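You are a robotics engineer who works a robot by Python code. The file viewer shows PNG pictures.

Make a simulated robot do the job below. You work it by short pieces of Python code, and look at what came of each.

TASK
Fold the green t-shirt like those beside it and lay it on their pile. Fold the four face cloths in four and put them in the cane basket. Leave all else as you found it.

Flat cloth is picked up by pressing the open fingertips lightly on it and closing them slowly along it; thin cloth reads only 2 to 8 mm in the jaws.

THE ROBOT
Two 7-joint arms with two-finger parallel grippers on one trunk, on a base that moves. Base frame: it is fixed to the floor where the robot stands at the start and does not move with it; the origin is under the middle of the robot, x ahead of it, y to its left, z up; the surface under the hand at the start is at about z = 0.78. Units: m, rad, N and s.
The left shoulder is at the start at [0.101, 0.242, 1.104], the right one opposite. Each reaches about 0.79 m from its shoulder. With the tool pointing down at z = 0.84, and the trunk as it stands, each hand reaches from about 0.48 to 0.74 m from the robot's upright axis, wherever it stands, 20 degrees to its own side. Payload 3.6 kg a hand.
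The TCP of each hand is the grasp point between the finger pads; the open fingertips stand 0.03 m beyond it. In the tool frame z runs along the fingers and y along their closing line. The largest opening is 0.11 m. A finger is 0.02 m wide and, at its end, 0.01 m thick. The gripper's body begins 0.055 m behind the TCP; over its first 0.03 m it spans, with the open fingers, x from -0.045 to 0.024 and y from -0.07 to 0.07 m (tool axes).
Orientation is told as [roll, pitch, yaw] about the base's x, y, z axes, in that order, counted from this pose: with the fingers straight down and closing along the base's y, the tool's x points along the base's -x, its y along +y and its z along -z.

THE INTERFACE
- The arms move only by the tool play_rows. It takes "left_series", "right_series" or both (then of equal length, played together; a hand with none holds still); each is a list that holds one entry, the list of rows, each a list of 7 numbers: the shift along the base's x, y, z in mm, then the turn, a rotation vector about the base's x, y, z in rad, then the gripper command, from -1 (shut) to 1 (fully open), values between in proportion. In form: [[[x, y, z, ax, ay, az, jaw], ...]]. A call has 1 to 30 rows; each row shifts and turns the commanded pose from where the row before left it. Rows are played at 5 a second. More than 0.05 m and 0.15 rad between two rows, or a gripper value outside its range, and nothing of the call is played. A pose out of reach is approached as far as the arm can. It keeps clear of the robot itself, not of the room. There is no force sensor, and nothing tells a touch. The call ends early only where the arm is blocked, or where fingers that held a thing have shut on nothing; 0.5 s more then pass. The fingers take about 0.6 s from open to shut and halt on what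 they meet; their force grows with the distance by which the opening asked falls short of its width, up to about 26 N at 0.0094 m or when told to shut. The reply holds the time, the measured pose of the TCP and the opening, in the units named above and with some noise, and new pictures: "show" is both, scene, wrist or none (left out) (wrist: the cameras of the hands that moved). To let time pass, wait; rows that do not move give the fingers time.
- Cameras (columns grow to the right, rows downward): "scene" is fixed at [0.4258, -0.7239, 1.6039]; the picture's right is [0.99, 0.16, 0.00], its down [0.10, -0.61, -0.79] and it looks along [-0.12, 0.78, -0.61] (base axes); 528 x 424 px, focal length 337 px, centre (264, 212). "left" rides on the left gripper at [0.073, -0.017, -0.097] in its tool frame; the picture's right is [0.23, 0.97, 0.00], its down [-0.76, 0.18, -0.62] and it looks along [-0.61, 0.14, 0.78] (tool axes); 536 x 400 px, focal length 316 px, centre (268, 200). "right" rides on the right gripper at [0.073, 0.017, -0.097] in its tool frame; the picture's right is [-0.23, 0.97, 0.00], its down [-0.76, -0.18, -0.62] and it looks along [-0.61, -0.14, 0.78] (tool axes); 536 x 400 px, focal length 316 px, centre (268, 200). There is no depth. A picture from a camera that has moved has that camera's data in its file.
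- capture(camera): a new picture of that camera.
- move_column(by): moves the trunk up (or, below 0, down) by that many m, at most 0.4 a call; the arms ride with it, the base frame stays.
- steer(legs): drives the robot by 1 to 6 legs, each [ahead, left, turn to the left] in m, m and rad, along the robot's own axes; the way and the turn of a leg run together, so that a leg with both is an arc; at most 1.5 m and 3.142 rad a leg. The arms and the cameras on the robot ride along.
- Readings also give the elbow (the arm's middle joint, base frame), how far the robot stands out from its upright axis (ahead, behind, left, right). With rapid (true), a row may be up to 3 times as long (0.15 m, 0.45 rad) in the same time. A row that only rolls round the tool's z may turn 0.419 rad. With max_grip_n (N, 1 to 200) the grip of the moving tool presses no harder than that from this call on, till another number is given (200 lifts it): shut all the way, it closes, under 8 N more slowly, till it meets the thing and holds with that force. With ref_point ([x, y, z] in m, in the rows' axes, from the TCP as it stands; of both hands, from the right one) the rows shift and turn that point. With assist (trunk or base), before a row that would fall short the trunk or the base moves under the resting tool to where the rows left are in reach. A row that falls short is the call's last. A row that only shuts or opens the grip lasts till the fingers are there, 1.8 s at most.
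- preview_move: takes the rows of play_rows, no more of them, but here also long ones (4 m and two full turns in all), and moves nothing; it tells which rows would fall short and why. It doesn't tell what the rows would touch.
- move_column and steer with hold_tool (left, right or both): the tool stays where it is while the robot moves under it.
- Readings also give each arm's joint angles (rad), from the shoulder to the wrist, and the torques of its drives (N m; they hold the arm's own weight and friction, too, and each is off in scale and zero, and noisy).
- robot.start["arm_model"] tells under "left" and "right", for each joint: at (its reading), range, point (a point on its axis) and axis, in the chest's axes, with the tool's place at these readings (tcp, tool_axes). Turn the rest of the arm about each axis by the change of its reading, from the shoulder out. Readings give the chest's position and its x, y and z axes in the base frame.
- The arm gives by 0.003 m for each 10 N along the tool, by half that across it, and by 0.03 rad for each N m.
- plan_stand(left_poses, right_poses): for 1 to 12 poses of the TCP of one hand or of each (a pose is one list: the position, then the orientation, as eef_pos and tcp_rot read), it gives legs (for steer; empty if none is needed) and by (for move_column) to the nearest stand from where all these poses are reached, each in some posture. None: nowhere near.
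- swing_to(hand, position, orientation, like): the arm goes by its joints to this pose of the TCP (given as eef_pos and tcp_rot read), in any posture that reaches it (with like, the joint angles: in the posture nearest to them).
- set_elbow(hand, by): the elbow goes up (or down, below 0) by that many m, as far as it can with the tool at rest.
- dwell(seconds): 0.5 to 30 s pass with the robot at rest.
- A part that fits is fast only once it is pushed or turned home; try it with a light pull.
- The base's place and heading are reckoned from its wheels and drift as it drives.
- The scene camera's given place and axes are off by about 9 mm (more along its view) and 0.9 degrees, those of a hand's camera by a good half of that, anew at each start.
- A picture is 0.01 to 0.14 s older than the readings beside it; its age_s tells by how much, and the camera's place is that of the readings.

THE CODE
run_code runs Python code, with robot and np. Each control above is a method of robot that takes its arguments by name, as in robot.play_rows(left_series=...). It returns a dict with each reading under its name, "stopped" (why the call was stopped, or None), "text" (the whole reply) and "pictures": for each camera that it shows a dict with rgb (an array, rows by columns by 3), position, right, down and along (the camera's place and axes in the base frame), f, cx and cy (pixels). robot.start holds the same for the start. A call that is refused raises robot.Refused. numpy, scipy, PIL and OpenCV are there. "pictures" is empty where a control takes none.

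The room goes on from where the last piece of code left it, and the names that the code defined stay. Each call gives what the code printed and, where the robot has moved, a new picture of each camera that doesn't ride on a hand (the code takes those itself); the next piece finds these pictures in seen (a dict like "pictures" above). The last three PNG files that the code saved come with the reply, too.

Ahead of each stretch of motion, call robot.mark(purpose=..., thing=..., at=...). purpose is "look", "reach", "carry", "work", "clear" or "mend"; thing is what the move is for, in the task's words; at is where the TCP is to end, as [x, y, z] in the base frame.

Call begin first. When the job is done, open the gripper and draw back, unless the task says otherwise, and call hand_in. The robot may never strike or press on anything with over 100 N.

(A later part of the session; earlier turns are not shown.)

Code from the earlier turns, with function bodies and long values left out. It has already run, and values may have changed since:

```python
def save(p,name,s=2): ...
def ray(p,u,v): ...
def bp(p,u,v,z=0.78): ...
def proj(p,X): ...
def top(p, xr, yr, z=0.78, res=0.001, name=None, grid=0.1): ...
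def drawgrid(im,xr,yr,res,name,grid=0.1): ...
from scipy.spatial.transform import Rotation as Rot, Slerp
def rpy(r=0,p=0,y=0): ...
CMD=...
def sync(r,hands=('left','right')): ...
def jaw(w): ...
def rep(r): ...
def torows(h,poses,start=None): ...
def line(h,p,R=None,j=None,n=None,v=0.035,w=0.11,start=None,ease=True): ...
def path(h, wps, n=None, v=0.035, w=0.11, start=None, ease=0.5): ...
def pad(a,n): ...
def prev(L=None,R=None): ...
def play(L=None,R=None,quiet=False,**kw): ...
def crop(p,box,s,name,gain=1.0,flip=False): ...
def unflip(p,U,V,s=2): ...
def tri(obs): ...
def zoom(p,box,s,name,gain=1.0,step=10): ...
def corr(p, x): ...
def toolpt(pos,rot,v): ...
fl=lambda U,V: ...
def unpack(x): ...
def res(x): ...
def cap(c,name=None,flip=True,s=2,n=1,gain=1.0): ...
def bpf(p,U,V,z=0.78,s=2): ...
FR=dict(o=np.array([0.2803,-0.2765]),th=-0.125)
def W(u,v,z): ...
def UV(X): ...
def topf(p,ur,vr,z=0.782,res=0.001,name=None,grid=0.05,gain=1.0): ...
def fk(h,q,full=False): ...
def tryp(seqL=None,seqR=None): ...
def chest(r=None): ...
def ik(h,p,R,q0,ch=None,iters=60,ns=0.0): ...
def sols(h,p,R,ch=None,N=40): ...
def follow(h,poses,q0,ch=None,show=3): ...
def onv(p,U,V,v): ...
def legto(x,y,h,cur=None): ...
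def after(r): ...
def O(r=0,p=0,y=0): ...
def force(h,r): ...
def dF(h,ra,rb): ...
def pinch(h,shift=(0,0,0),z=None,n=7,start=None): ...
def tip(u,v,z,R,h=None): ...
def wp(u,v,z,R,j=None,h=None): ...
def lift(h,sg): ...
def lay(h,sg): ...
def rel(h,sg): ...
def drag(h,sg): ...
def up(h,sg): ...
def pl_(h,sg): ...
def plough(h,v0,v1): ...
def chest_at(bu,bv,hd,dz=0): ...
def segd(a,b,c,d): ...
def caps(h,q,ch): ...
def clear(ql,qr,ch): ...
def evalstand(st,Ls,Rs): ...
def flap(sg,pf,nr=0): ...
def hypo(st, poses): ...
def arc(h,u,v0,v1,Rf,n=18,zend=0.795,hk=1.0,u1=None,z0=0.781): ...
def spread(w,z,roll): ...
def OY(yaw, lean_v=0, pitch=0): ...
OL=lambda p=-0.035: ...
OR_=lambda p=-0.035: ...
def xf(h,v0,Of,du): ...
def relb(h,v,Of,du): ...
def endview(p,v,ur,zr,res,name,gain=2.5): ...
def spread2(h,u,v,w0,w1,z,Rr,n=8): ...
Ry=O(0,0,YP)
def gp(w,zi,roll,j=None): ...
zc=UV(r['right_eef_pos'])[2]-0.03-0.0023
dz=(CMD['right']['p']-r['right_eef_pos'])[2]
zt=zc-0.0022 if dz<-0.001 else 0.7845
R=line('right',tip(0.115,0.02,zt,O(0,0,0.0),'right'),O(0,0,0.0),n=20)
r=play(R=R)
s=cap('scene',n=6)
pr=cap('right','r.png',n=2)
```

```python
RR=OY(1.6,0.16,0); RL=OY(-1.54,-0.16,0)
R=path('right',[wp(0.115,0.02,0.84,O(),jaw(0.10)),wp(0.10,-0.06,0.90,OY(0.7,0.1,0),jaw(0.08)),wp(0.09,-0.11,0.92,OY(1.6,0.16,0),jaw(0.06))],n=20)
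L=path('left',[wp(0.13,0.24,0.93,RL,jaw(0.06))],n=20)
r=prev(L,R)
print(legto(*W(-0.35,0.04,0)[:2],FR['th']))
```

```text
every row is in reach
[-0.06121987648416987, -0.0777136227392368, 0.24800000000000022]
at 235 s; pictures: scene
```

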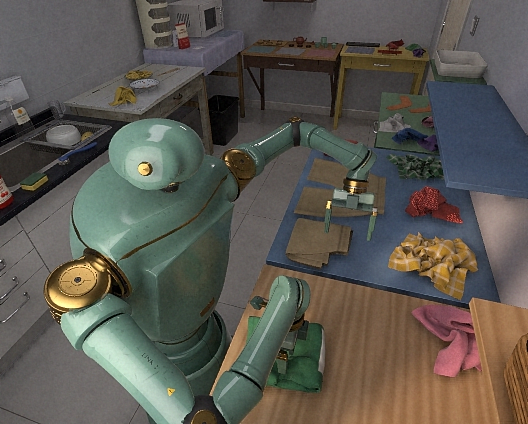

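```python
st=(-0.34,0.03,0)
tl=hypo(st,[wp(0.05,0.17,0.92,RL,jaw(0.06))])[0]; tr=hypo(st,[wp(0.05,-0.12,0.92,RR,jaw(0.06))])[0]
print(UV(tl[0]),UV(tr[0]))
R=path('right',[wp(0.115,0.02,0.84,O(),jaw(0.10)),wp(0.09,-0.07,0.90,OY(0.6,0.1,0),jaw(0.08)),tr],n=18)
L=path('left',[tl],n=18)
r=prev(L,R)
if 'every row' in r['text']:
    robot.mark(purpose='reach',thing='green t-shirt hem',at=list(map(float,tr[0])))
    r=play(L,R)
    r=robot.steer(legs=[legto(*W(st[0],st[1],0)[:2],FR['th'])]); after(r)
    pl=cap('left','l.png',n=3,gain=1.5); pr=cap('right','r.png',n=3,gain=1.5); ps=cap('scene','s.png',n=2)
```

```text
[0.1338 0.154  0.9496] [ 0.0603 -0.1364  0.9496]
every row is in reach
t=239.4 stopped: None
  left [ 0.4321 -0.1398  0.9496] [-0.009 -0.162 -1.909] open 0.0604 cmd-meas [ 0.1 -0.6  0. ] elbow [0.4919, 0.164, 1.0608]
  right [ 0.3229 -0.4201  0.9505] [-0.007 -0.161  1.231] open 0.0615 cmd-meas [ 0.2  0.7 -0.9] elbow [0.1589, -0.6622, 1.0161]
  base [0.0163, -0.1331, -0.373] chest [0.0942, -0.1619, 1.1075]
t=240.9 stopped: None
  left [ 0.3504 -0.1069  0.95  ] [-0.009 -0.162 -1.658] open 0.0604 cmd-meas [0. 0. 0.] elbow [0.3329, 0.2021, 1.061]
  right [ 0.3148 -0.4058  0.9506] [-0.007 -0.161  1.48 ] open 0.0615 cmd-meas [0. 0. 0.] elbow [0.2159, -0.681, 1.0163]
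  base [-0.0497, -0.2051, -0.124] chest [0.0286, -0.2126, 1.1076]
pic 125 left [ 0.344 -0.02   1.037]
pic 126 right [ 0.29  -0.484  1.031]
pic 127 scene [ 0.426 -0.719  1.598]
at 241 s; pictures: scene, l.png, r.png, s.png
```

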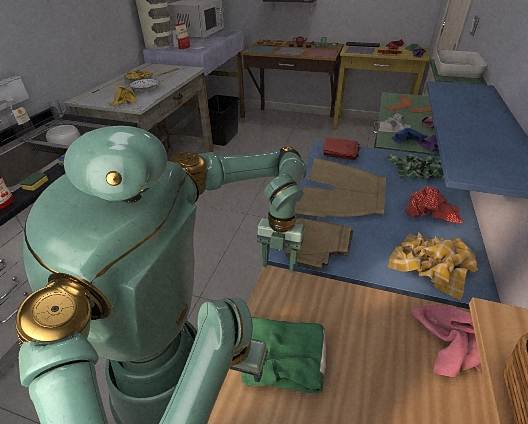

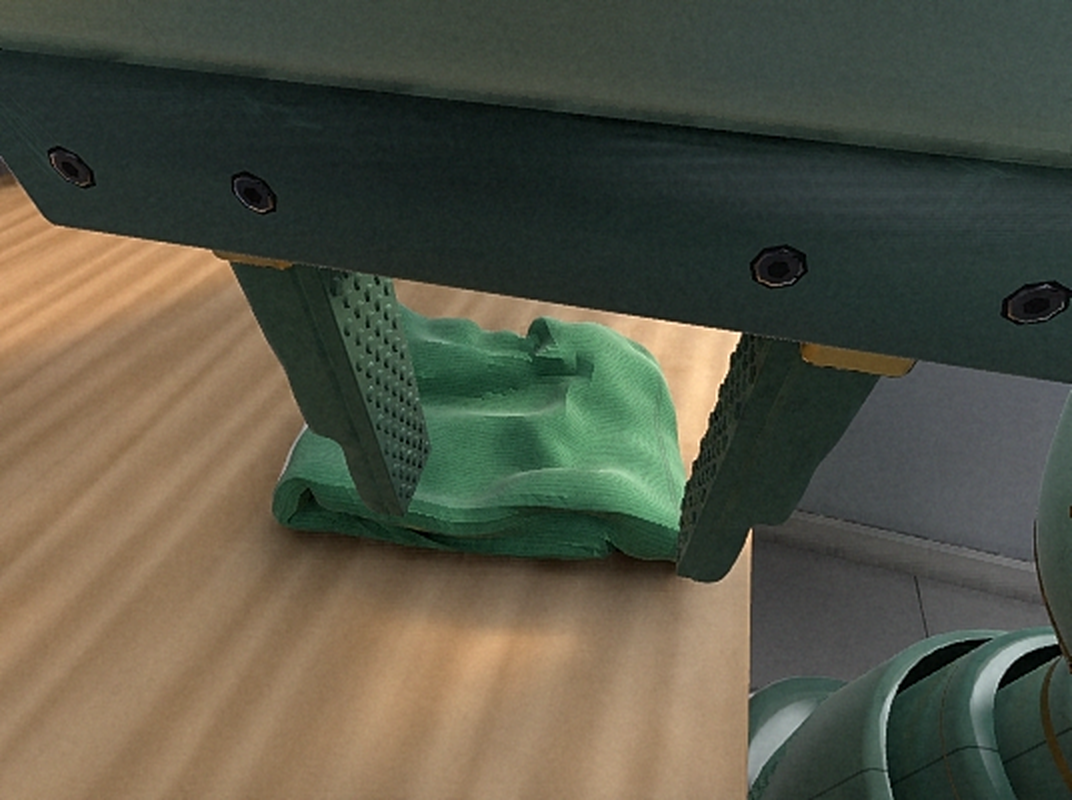

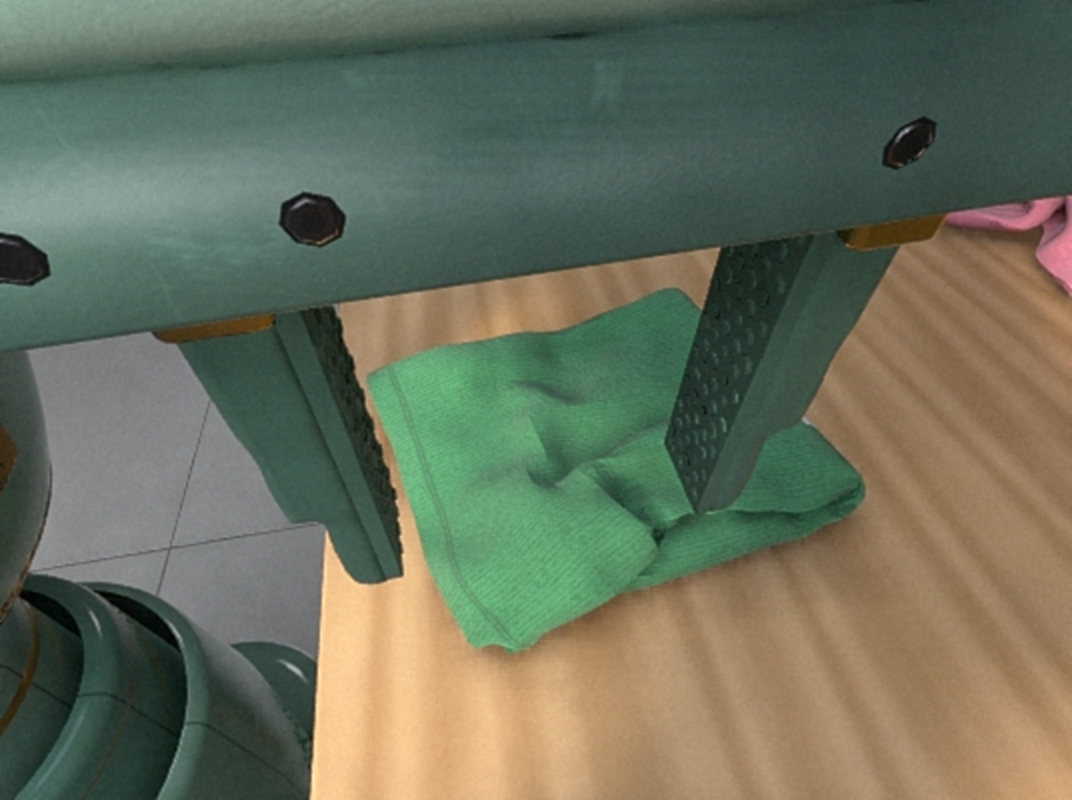

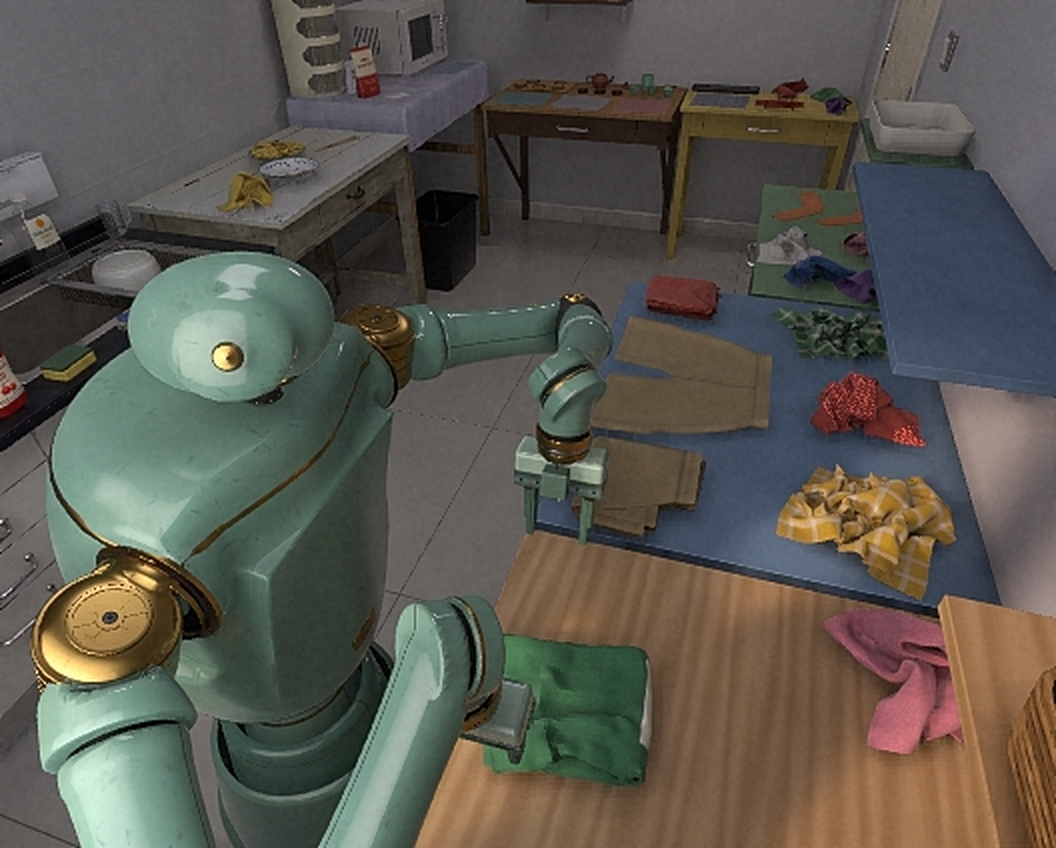

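```python
topf(pr,(-0.06,0.28),(-0.15,0.19),z=0.80,res=0.0004,name='a.png',grid=0.02,gain=1.4)
topf(pl,(-0.06,0.28),(-0.15,0.19),z=0.80,res=0.0004,name='b.png',grid=0.02,gain=1.6)
topf(ps,(-0.06,0.28),(-0.15,0.19),z=0.80,res=0.0004,name='c.png',grid=0.02,gain=1.6)
for z in (0.78,0.79,0.80,0.81):
    print(z,[UV(bpf(pr,U,V,z)).round(3) for U,V in [(368,378),(472,645),(520,650),(863,490),(680,288)]])
```

```text
0.78 [array([-0.017,  0.115,  0.78 ]), array([ 0.026, -0.073,  0.78 ]), array([ 0.045, -0.079,  0.78 ]), array([ 0.229, -0.033,  0.78 ]), array([0.208, 0.167, 0.78 ])]
0.79 [array([-0.015,  0.102,  0.79 ]), array([ 0.026, -0.078,  0.79 ]), array([ 0.045, -0.084,  0.79 ]), array([ 0.221, -0.04 ,  0.79 ]), array([0.201, 0.152, 0.79 ])]
0.8 [array([-0.013,  0.089,  0.8  ]), array([ 0.027, -0.083,  0.8  ]), array([ 0.045, -0.089,  0.8  ]), array([ 0.214, -0.046,  0.8  ]), array([0.194, 0.137, 0.8  ])]
0.81 [array([-0.011,  0.077,  0.81 ]), array([ 0.027, -0.089,  0.81 ]), array([ 0.044, -0.094,  0.81 ]), array([ 0.206, -0.053,  0.81 ]), array([0.187, 0.123, 0.81 ])]
at 241 s; pictures: a.png, b.png, c.png
```

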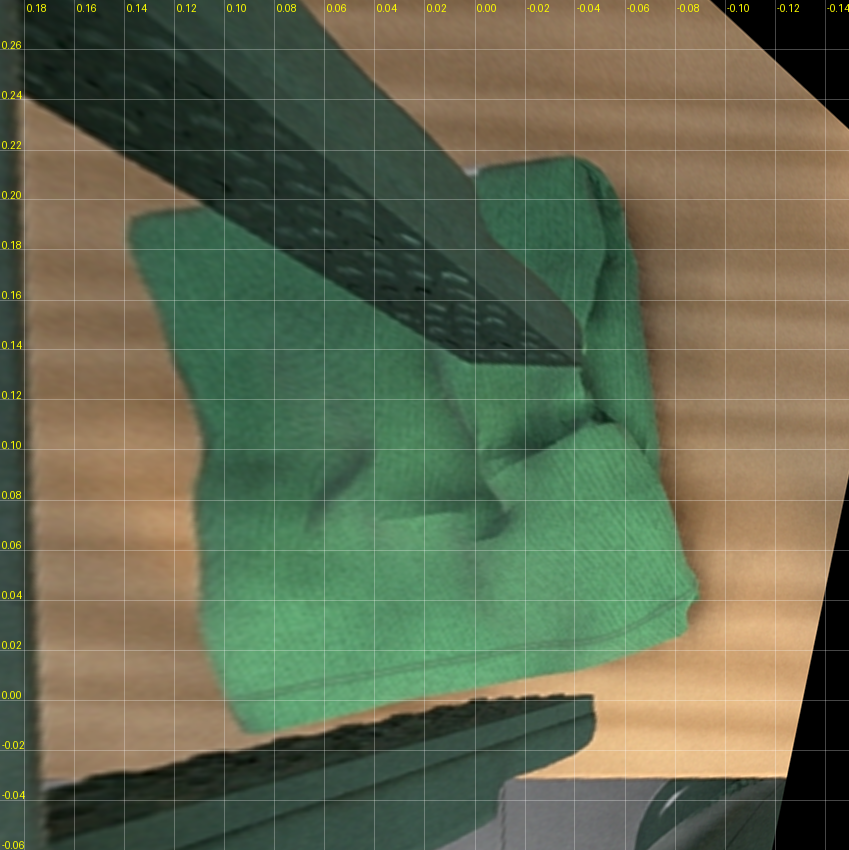

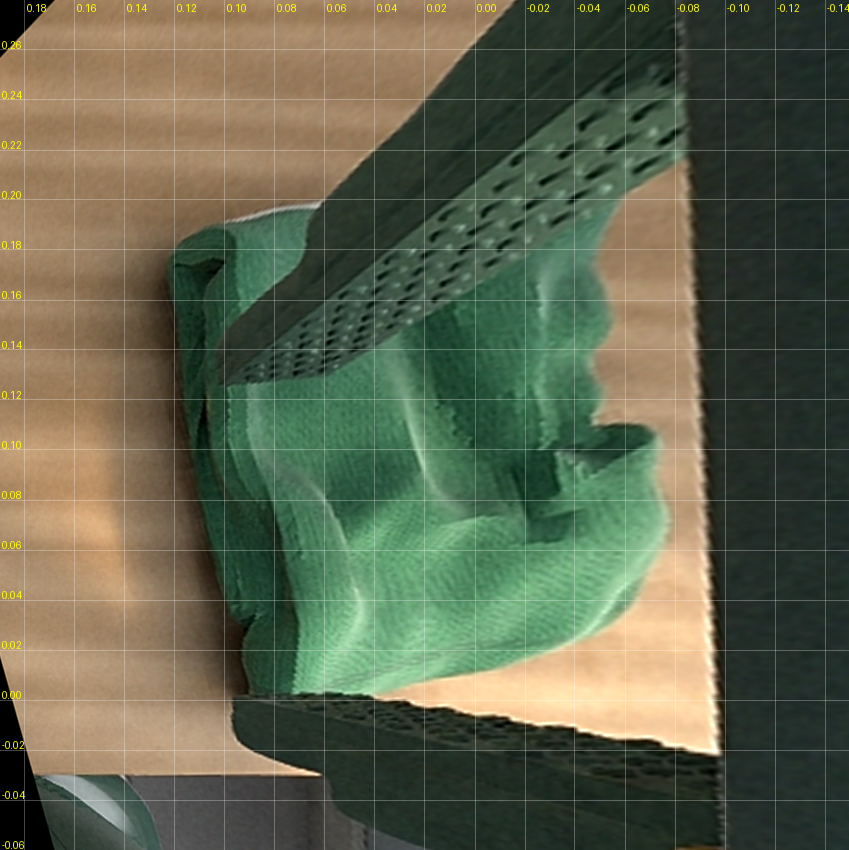

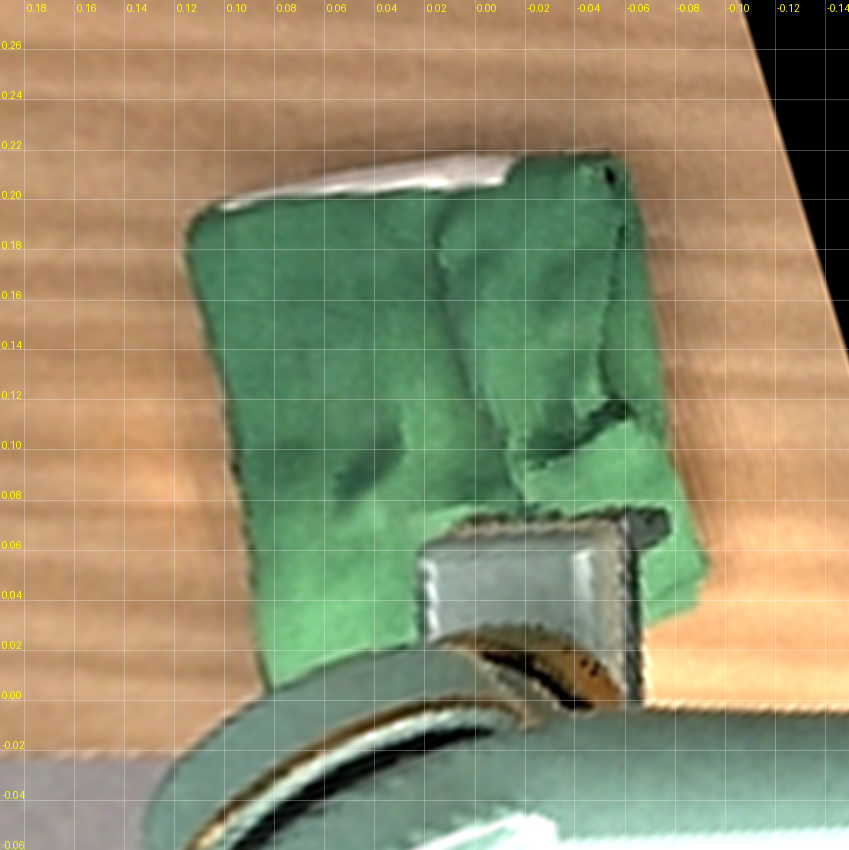

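```python
pl=cap('left',n=8); pr=cap('right',n=8)
crop(pl,(536-370,400-300,536-125,400-145),5,'a.png',gain=2.6,flip=True)
crop(pr,(536-445,400-340,536-170,400-135),4,'b.png',gain=1.7,flip=True)
```

```text
pic 128 left [ 0.344 -0.02   1.037]
pic 129 right [ 0.29  -0.484  1.031]
at 241 s; pictures: a.png, b.png
```

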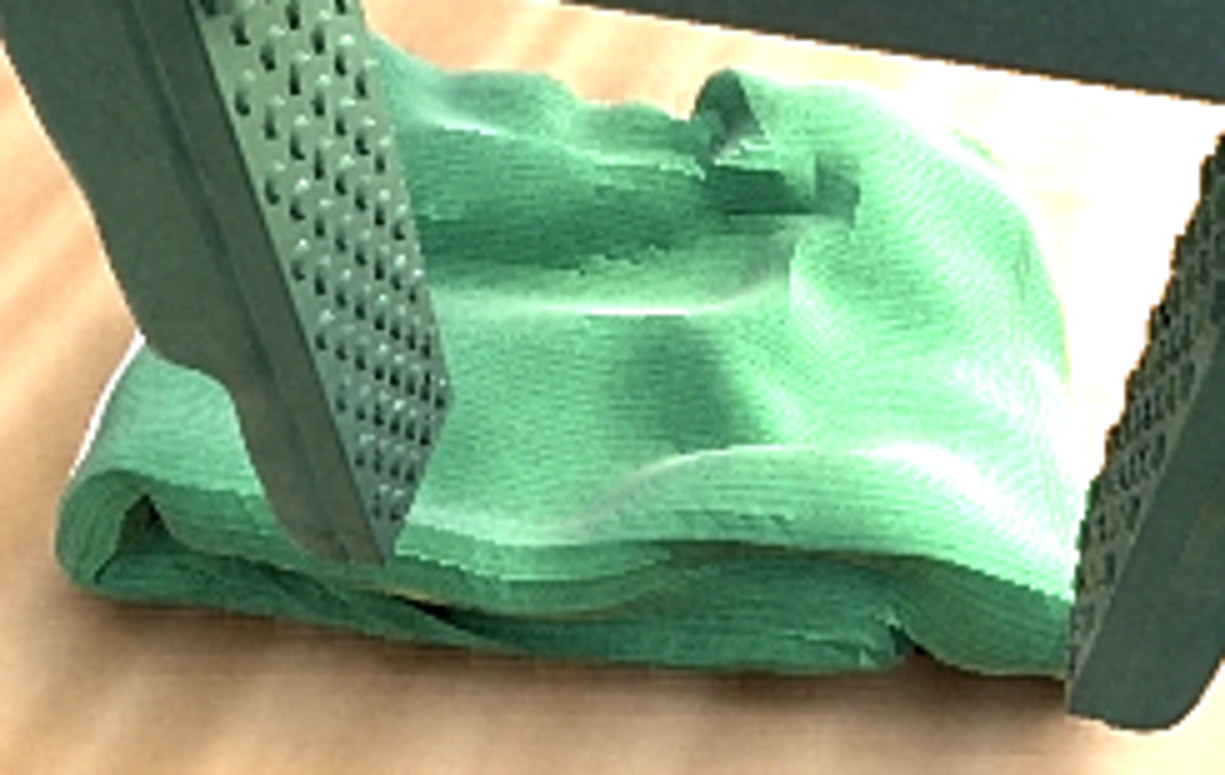

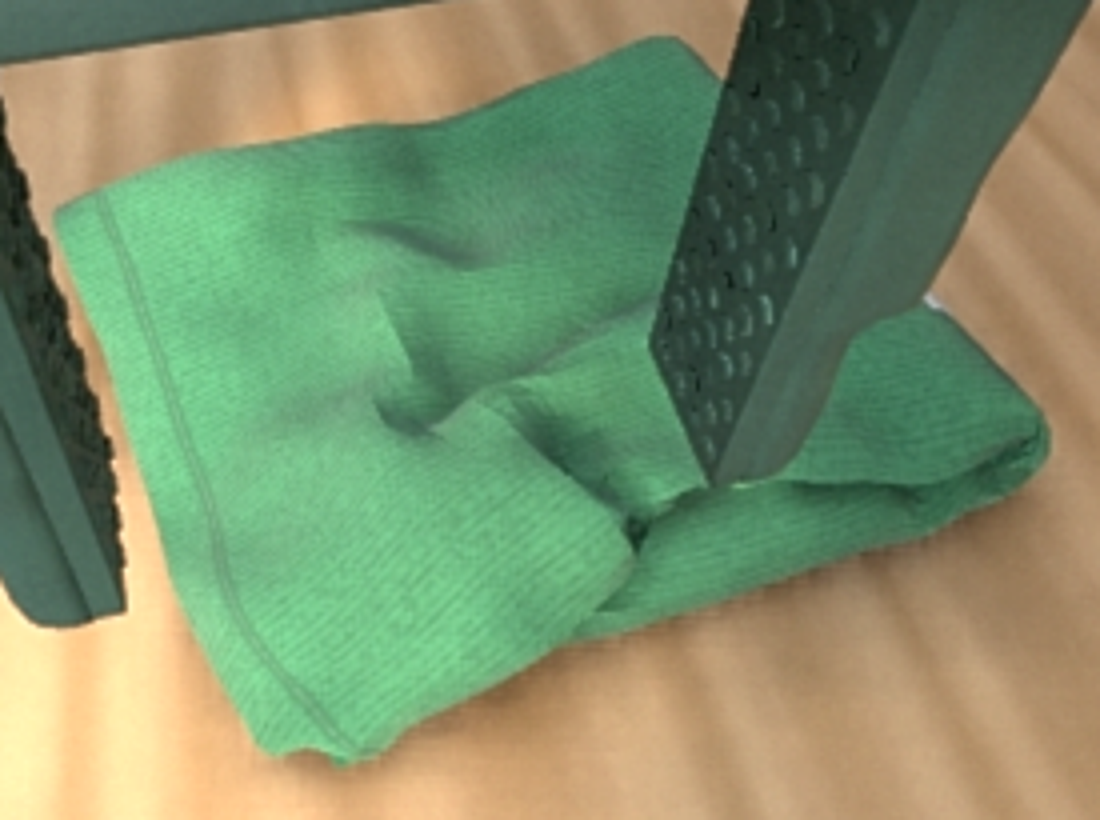

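```python
ps=cap('scene',n=4)
topf(ps,(-0.06,0.66),(-0.45,0.33),z=0.782,res=0.0008,name='c.png',grid=0.05,gain=1.5)
```

```text
pic 130 scene [ 0.426 -0.719  1.598]
at 241 s; pictures: c.png
```

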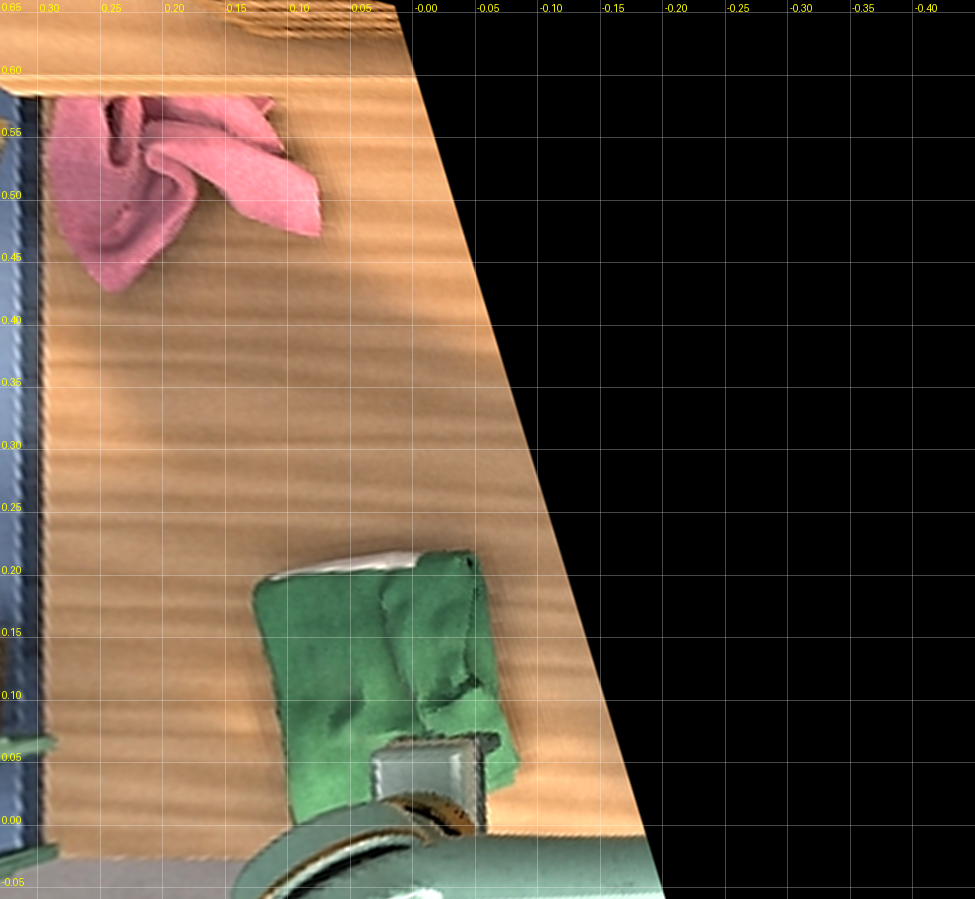

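```python
ang=0.17
RL=OY(-1.54+ang,-0.16,0); RR=OY(1.6+ang,0.16,0)
a=np.array([np.cos(ang),np.sin(ang)]); b=np.array([-np.sin(ang),np.cos(ang)])
cl=np.array([0.006,0.069]); cr=np.array([0.036,-0.060]); op=0.044
L=path('left',[wp(*cl,0.84,RL,jaw(op),'left'),wp(*cl,0.795,RL,jaw(op),'left')],n=12)
R=path('right',[wp(*cr,0.84,RR,jaw(op),'right'),wp(*cr,0.795,RR,jaw(op),'right')],n=12)
L+=line('left',tip(*cl,0.7805,RL,'left'),n=3,start=L[-1]); R+=line('right',tip(*cr,0.7805,RR,'right'),n=3,start=R[-1])
r=prev(L,R)
if 'every row' in r['text']:
    robot.mark(purpose='reach',thing='green t-shirt hem corners',at=list(map(float,R[-1][0])))
    r=play(L,R)
    pl=cap('left','l.png',n=3,gain=1.6); pr=cap('right','r.png',n=3,gain=1.5)
```

```text
every row is in reach
t=244.4 stopped: None
  left [ 0.2954 -0.2036  0.8152] [-0.016 -0.161 -1.496] open 0.0442 cmd-meas [ 0.1 -0.4 -5.5] elbow [0.3451, 0.1101, 0.9639]
  right [ 0.3076 -0.3446  0.8157] [-0.037 -0.157  1.644] open 0.0435 cmd-meas [ 0.3 -0.7 -3.3] elbow [0.1829, -0.6131, 0.8899]
  base [-0.0497, -0.2051, -0.124] chest [0.0278, -0.2121, 1.108]
pic 131 left [ 0.276 -0.119  0.902]
pic 132 right [ 0.293 -0.425  0.896]
at 244 s; pictures: scene, l.png, r.png
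```

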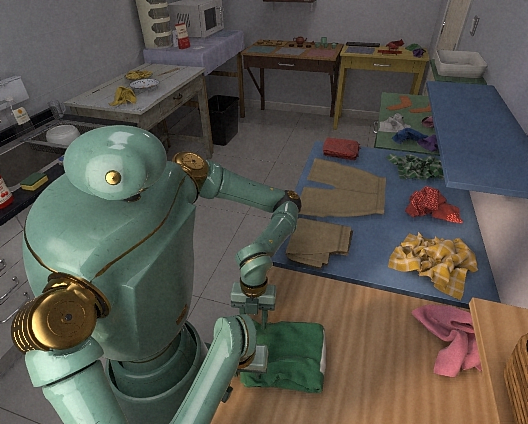

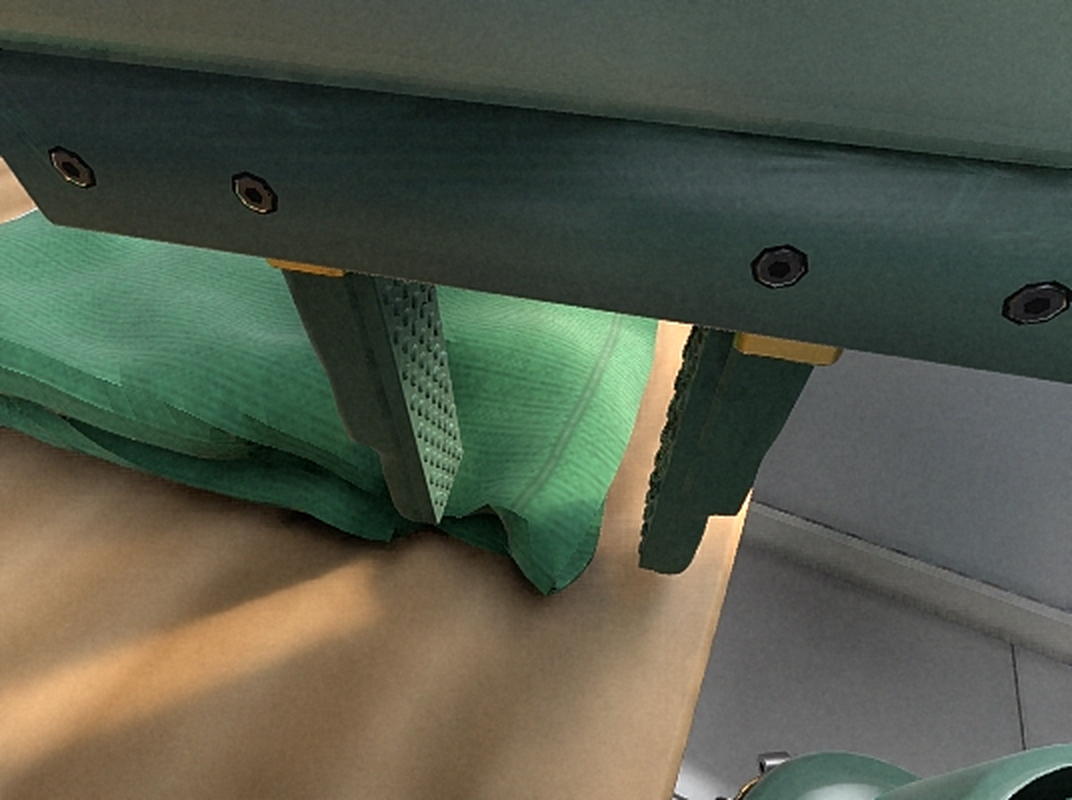

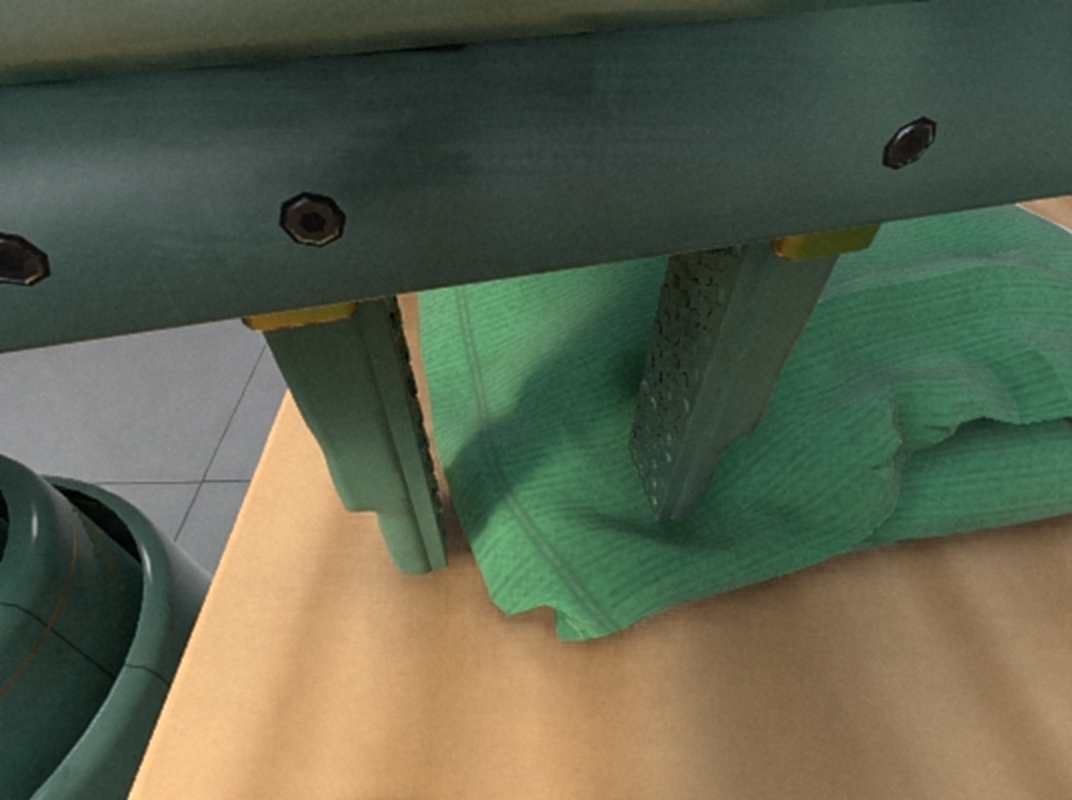

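```python
def ydir(R): return R.apply([0,1,0])
def zdir(R): return R.apply([0,0,-1])
def inner_pt(h,toward,c=None):
    c=c or CMD[h]; y=ydir(c['R']); y=y*np.sign(y@toward); w=(c['j']+1)/2*0.11
    return c['p']+0.03*zdir(c['R'])+y*w/2
def pose_in(P,R,w,toward):
    y=ydir(R); y=y*np.sign(y@toward)
    return (P-y*w/2-0.03*zdir(R),R,jaw(w))
def pinch2(P,R,w0,toward,n=7,hold=2):
    out=[pose_in(P,R,w0*(1-i/n),toward) for i in range(1,n+1)]
    return out+[out[-1]]*hold
A3=W(*a,0)-W(0,0,0); B3=W(*b,0)-W(0,0,0)
def pit(R,p): return Rot.from_rotvec(B3*p)*R
PL=inner_pt('left',A3)+[0,0,0.003]; PR=inner_pt('right',A3)+[0,0,0.0015]
RL2=pit(RL,-0.12); RR2=pit(RR,-0.07)
L=line('left',*pose_in(PL,RL2,op,A3),n=2)+pinch2(PL,RL2,op,A3,n=6)
R=line('right',*pose_in(PR,RR2,op,A3),n=2)+pinch2(PR,RR2,op,A3,n=6)
print(UV(PL),UV(PR), UV(L[1][0]+0.03*zdir(RL2)-ydir(RL2)*np.sign(ydir(RL2)@A3)*op/2))
robot.mark(purpose='work',thing='green t-shirt hem corners',at=list(map(float,R[-1][0])))
r=play(L,R)
pl=cap('left','l.png',n=3,gain=1.6); pr=cap('right','r.png',n=3,gain=1.5)
```

```text
[0.0276 0.0733 0.7824] [ 0.0576 -0.0557  0.785 ] [-0.0154  0.0647  0.7785]
t=246.6 stopped: None
  left [ 0.3132 -0.2022  0.8125] [ 0.094 -0.159 -1.513] open 0.0035 cmd-meas [ 0.6 -0.4 -0.6] elbow [0.3469, 0.1091, 0.9662]
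  right [ 0.3266 -0.3428  0.8162] [-0.099 -0.157  1.658] open 0.0044 cmd-meas [ 1.2 -1.  -1.7] elbow [0.183, -0.6041, 0.883]
  base [-0.0497, -0.2051, -0.124] chest [0.0284, -0.2123, 1.1078]
pic 133 left [ 0.285 -0.119  0.898]
pic 134 right [ 0.308 -0.424  0.895]
at 247 s; pictures: scene, l.png, r.png
```

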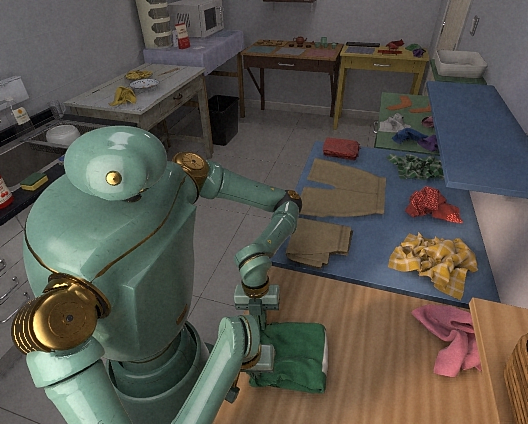

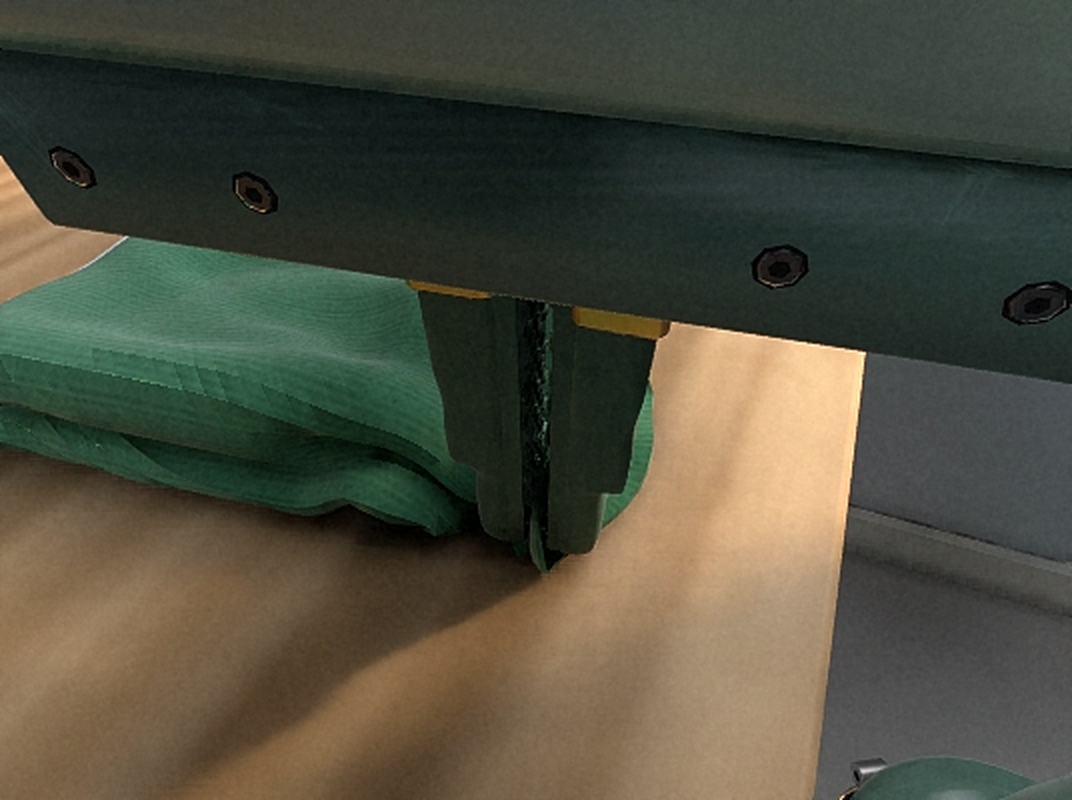

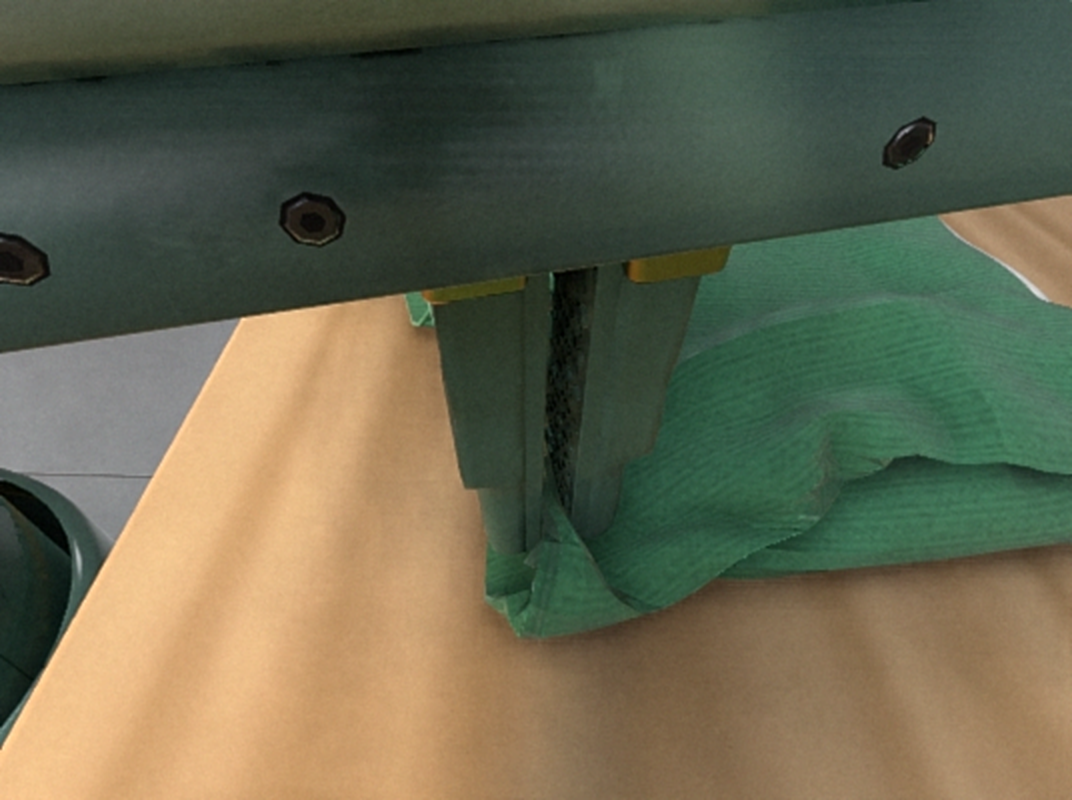

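```python
RL0=OY(-1.54+ang,-0.16,0); RR0=OY(1.6+ang,0.16,0)
def tippose(P,R,j=-1): return (np.array(P)-0.03*zdir(R),R,j)
Z3=np.array([0,0,1.])
def arcp(P0,R0_,al,r=0.168,rz=0.175,p=-0.1,off=0):
    return tippose(P0+A3*(r*(1-np.cos(al)))+Z3*rz*np.sin(al)+off,pit(R0_,p))
n=11; L=[];R=[]
for i in range(1,n+1):
    s=i/n; s=0.6*s+0.4*(3*s*s-2*s**3); al=1.45*s
    L.append(arcp(PL,RL0,al,p=-0.12-0.15*s)); R.append(arcp(PR,RR0,al,p=-0.07-0.2*s))
r=prev(L,R)
if 'every row' in r['text']:
    robot.mark(purpose='work',thing='green t-shirt: open the cross fold',at=list(map(float,R[-1][0])))
    r=play(L,R)
    r=robot.steer(legs=[[0.07,0.012,0]]); after(r)
    pl=cap('left','l.png',n=3,gain=1.6); pr=cap('right','r.png',n=3,gain=1.5); ps=cap('scene',n=3); crop(ps,(200,230,440,424),5,'s.png',gain=1.4)
```

```text
every row is in reach
t=249.3 stopped: None
  left [ 0.4569 -0.1955  0.9842] [ 0.246 -0.157 -1.539] open 0.0035 cmd-meas [ 0.2 -0.6  0.7] elbow [0.3793, 0.107, 1.08]
  right [ 0.4694 -0.3372  0.9868] [-0.307 -0.141  1.69 ] open 0.0042 cmd-meas [ 0.2 -0.2  0.2] elbow [0.2901, -0.5751, 1.0058]
  base [-0.0497, -0.2051, -0.124] chest [0.0288, -0.2124, 1.108]
t=251.1 stopped: None
  left [ 0.5278 -0.191   0.9847] [ 0.246 -0.157 -1.539] open 0.0035 cmd-meas [0. 0. 0.] elbow [0.45, 0.1111, 1.0811]
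  right [ 0.5401 -0.3324  0.987 ] [-0.305 -0.141  1.689] open 0.0042 cmd-meas [0. 0. 0.] elbow [0.3612, -0.57, 1.0061]
  base [0.0152, -0.201, -0.124] chest [0.0997, -0.2082, 1.1077]
pic 135 left [ 0.487 -0.108  1.065]
pic 136 right [ 0.506 -0.414  1.06 ]
pic 137 scene [ 0.426 -0.719  1.598]
at 251 s; pictures: scene, l.png, r.png, s.png
```

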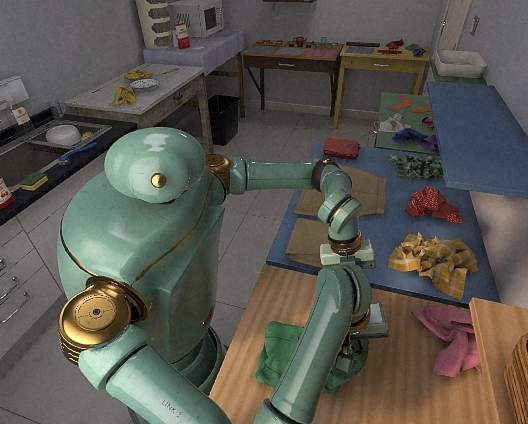

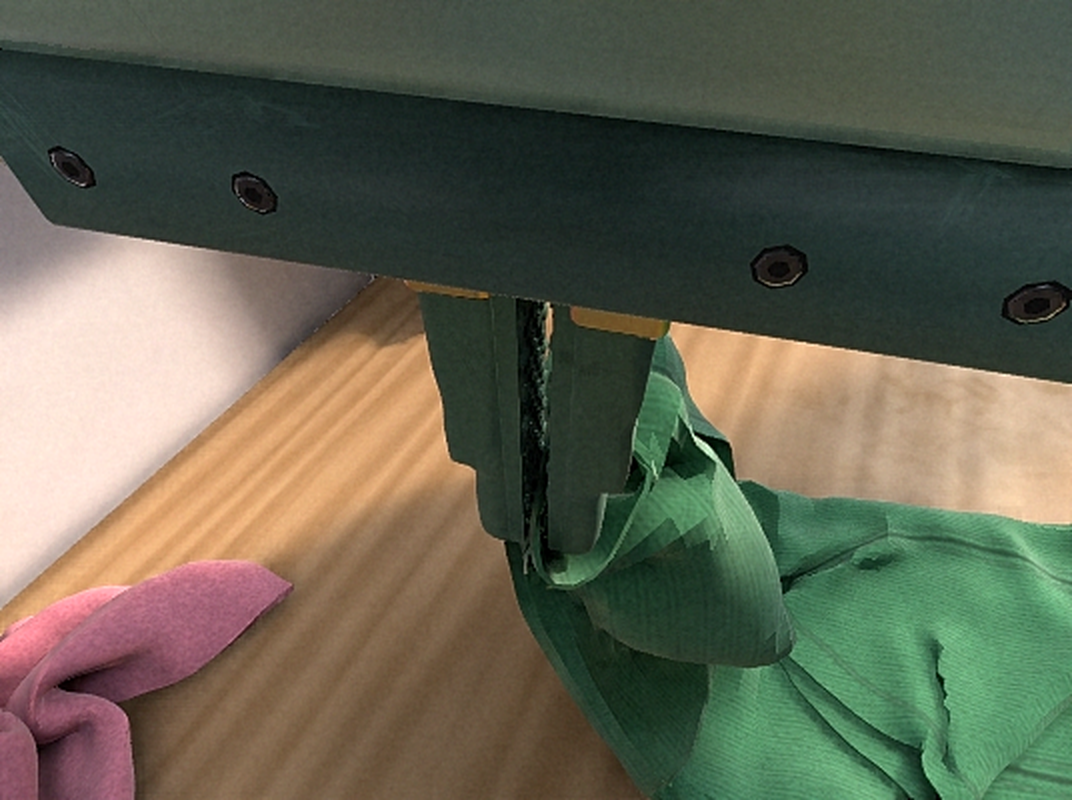

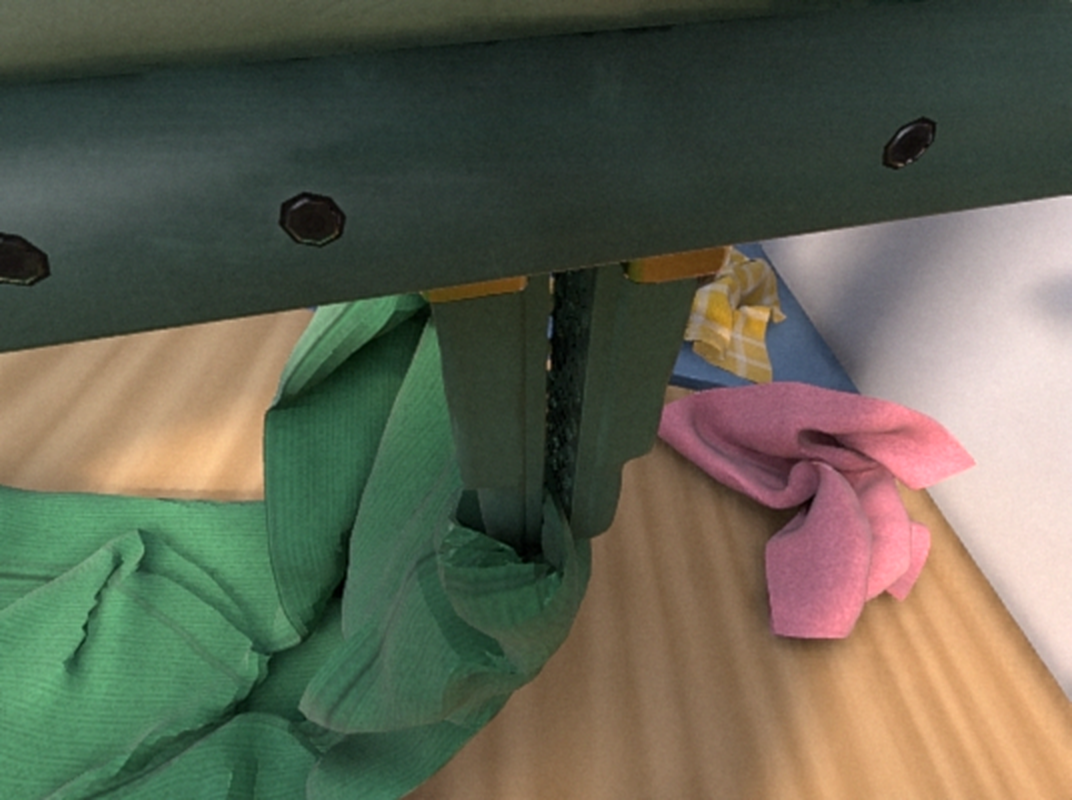

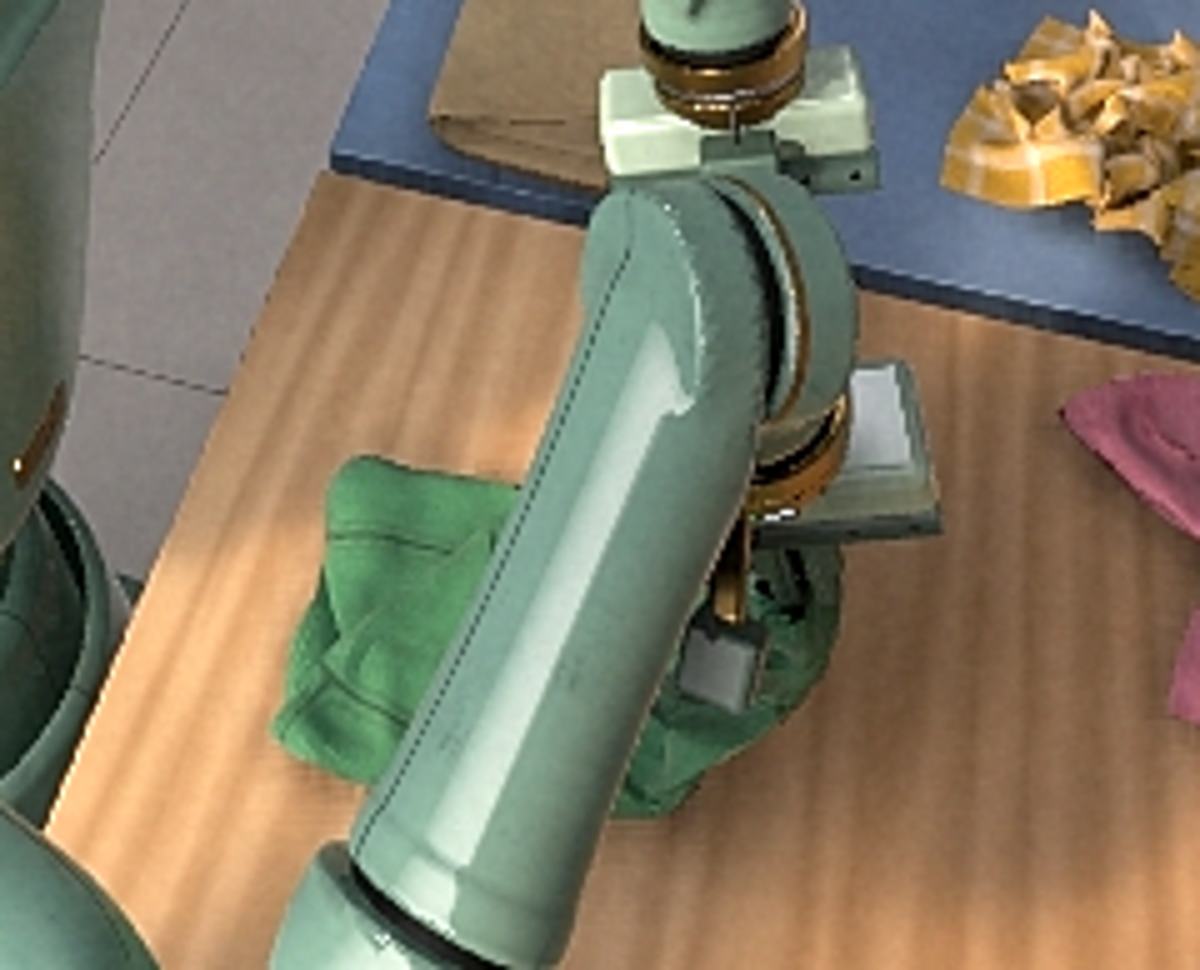

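```python
def curtip(h): return CMD[h]['p']+0.03*zdir(CMD[h]['R'])
TL=curtip('left'); TR=curtip('right'); print(UV(TL),UV(TR))
EL=W(0.405,0.136,0.787); ER=W(0.430,0.004,0.790)
n=11; L=[];R=[]
for i in range(1,n+1):
    s=i/n; s=0.6*s+0.4*(3*s*s-2*s**3); al=0.3+(np.pi/2-0.3)*s
    f=(np.sin(al)-np.sin(0.3))/(1-np.sin(0.3)); g=np.cos(al)/np.cos(0.3)
    f=0.8*f+0.2*s
    for T,E,R0_,out in ((TL,EL,RL0,L),(TR,ER,RR0,R)):
        P=T+(E-T)*f; P[2]=E[2]+(T[2]-E[2])*g
        out.append(tippose(P,pit(R0_,-0.27-0.2*s)))
r=prev(L,R)
if 'every row' in r['text']:
    robot.mark(purpose='work',thing='green t-shirt: open the cross fold',at=list(map(float,R[-1][0])))
    r=play(L,R)
    pl=cap('left','l.png',n=3,gain=1.6); pr=cap('right','r.png',n=3,gain=1.5); ps=cap('scene',n=3); crop(ps,(200,230,440,424),5,'s.png',gain=1.4)
```

```text
[0.2428 0.1123 0.956 ] [ 0.2725 -0.017   0.9587]
every row is in reach
t=253.8 stopped: None
  left [ 0.6858 -0.1882  0.8145] [ 0.444 -0.154 -1.571] open 0.0035 cmd-meas [ 0.4  0.3 -0.7] elbow [0.4279, 0.0672, 0.968]
  right [ 0.6931 -0.3314  0.8167] [-0.51  -0.126  1.717] open 0.0041 cmd-meas [ 0.4 -0.1 -0.7] elbow [0.347, -0.4889, 0.932]
  base [0.0152, -0.201, -0.124] chest [0.0992, -0.2083, 1.1081]
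pic 138 left [ 0.631 -0.106  0.886]
pic 139 right [ 0.645 -0.413  0.881]
pic 140 scene [ 0.426 -0.719  1.598]
at 254 s; pictures: scene, l.png, r.png, s.png
```

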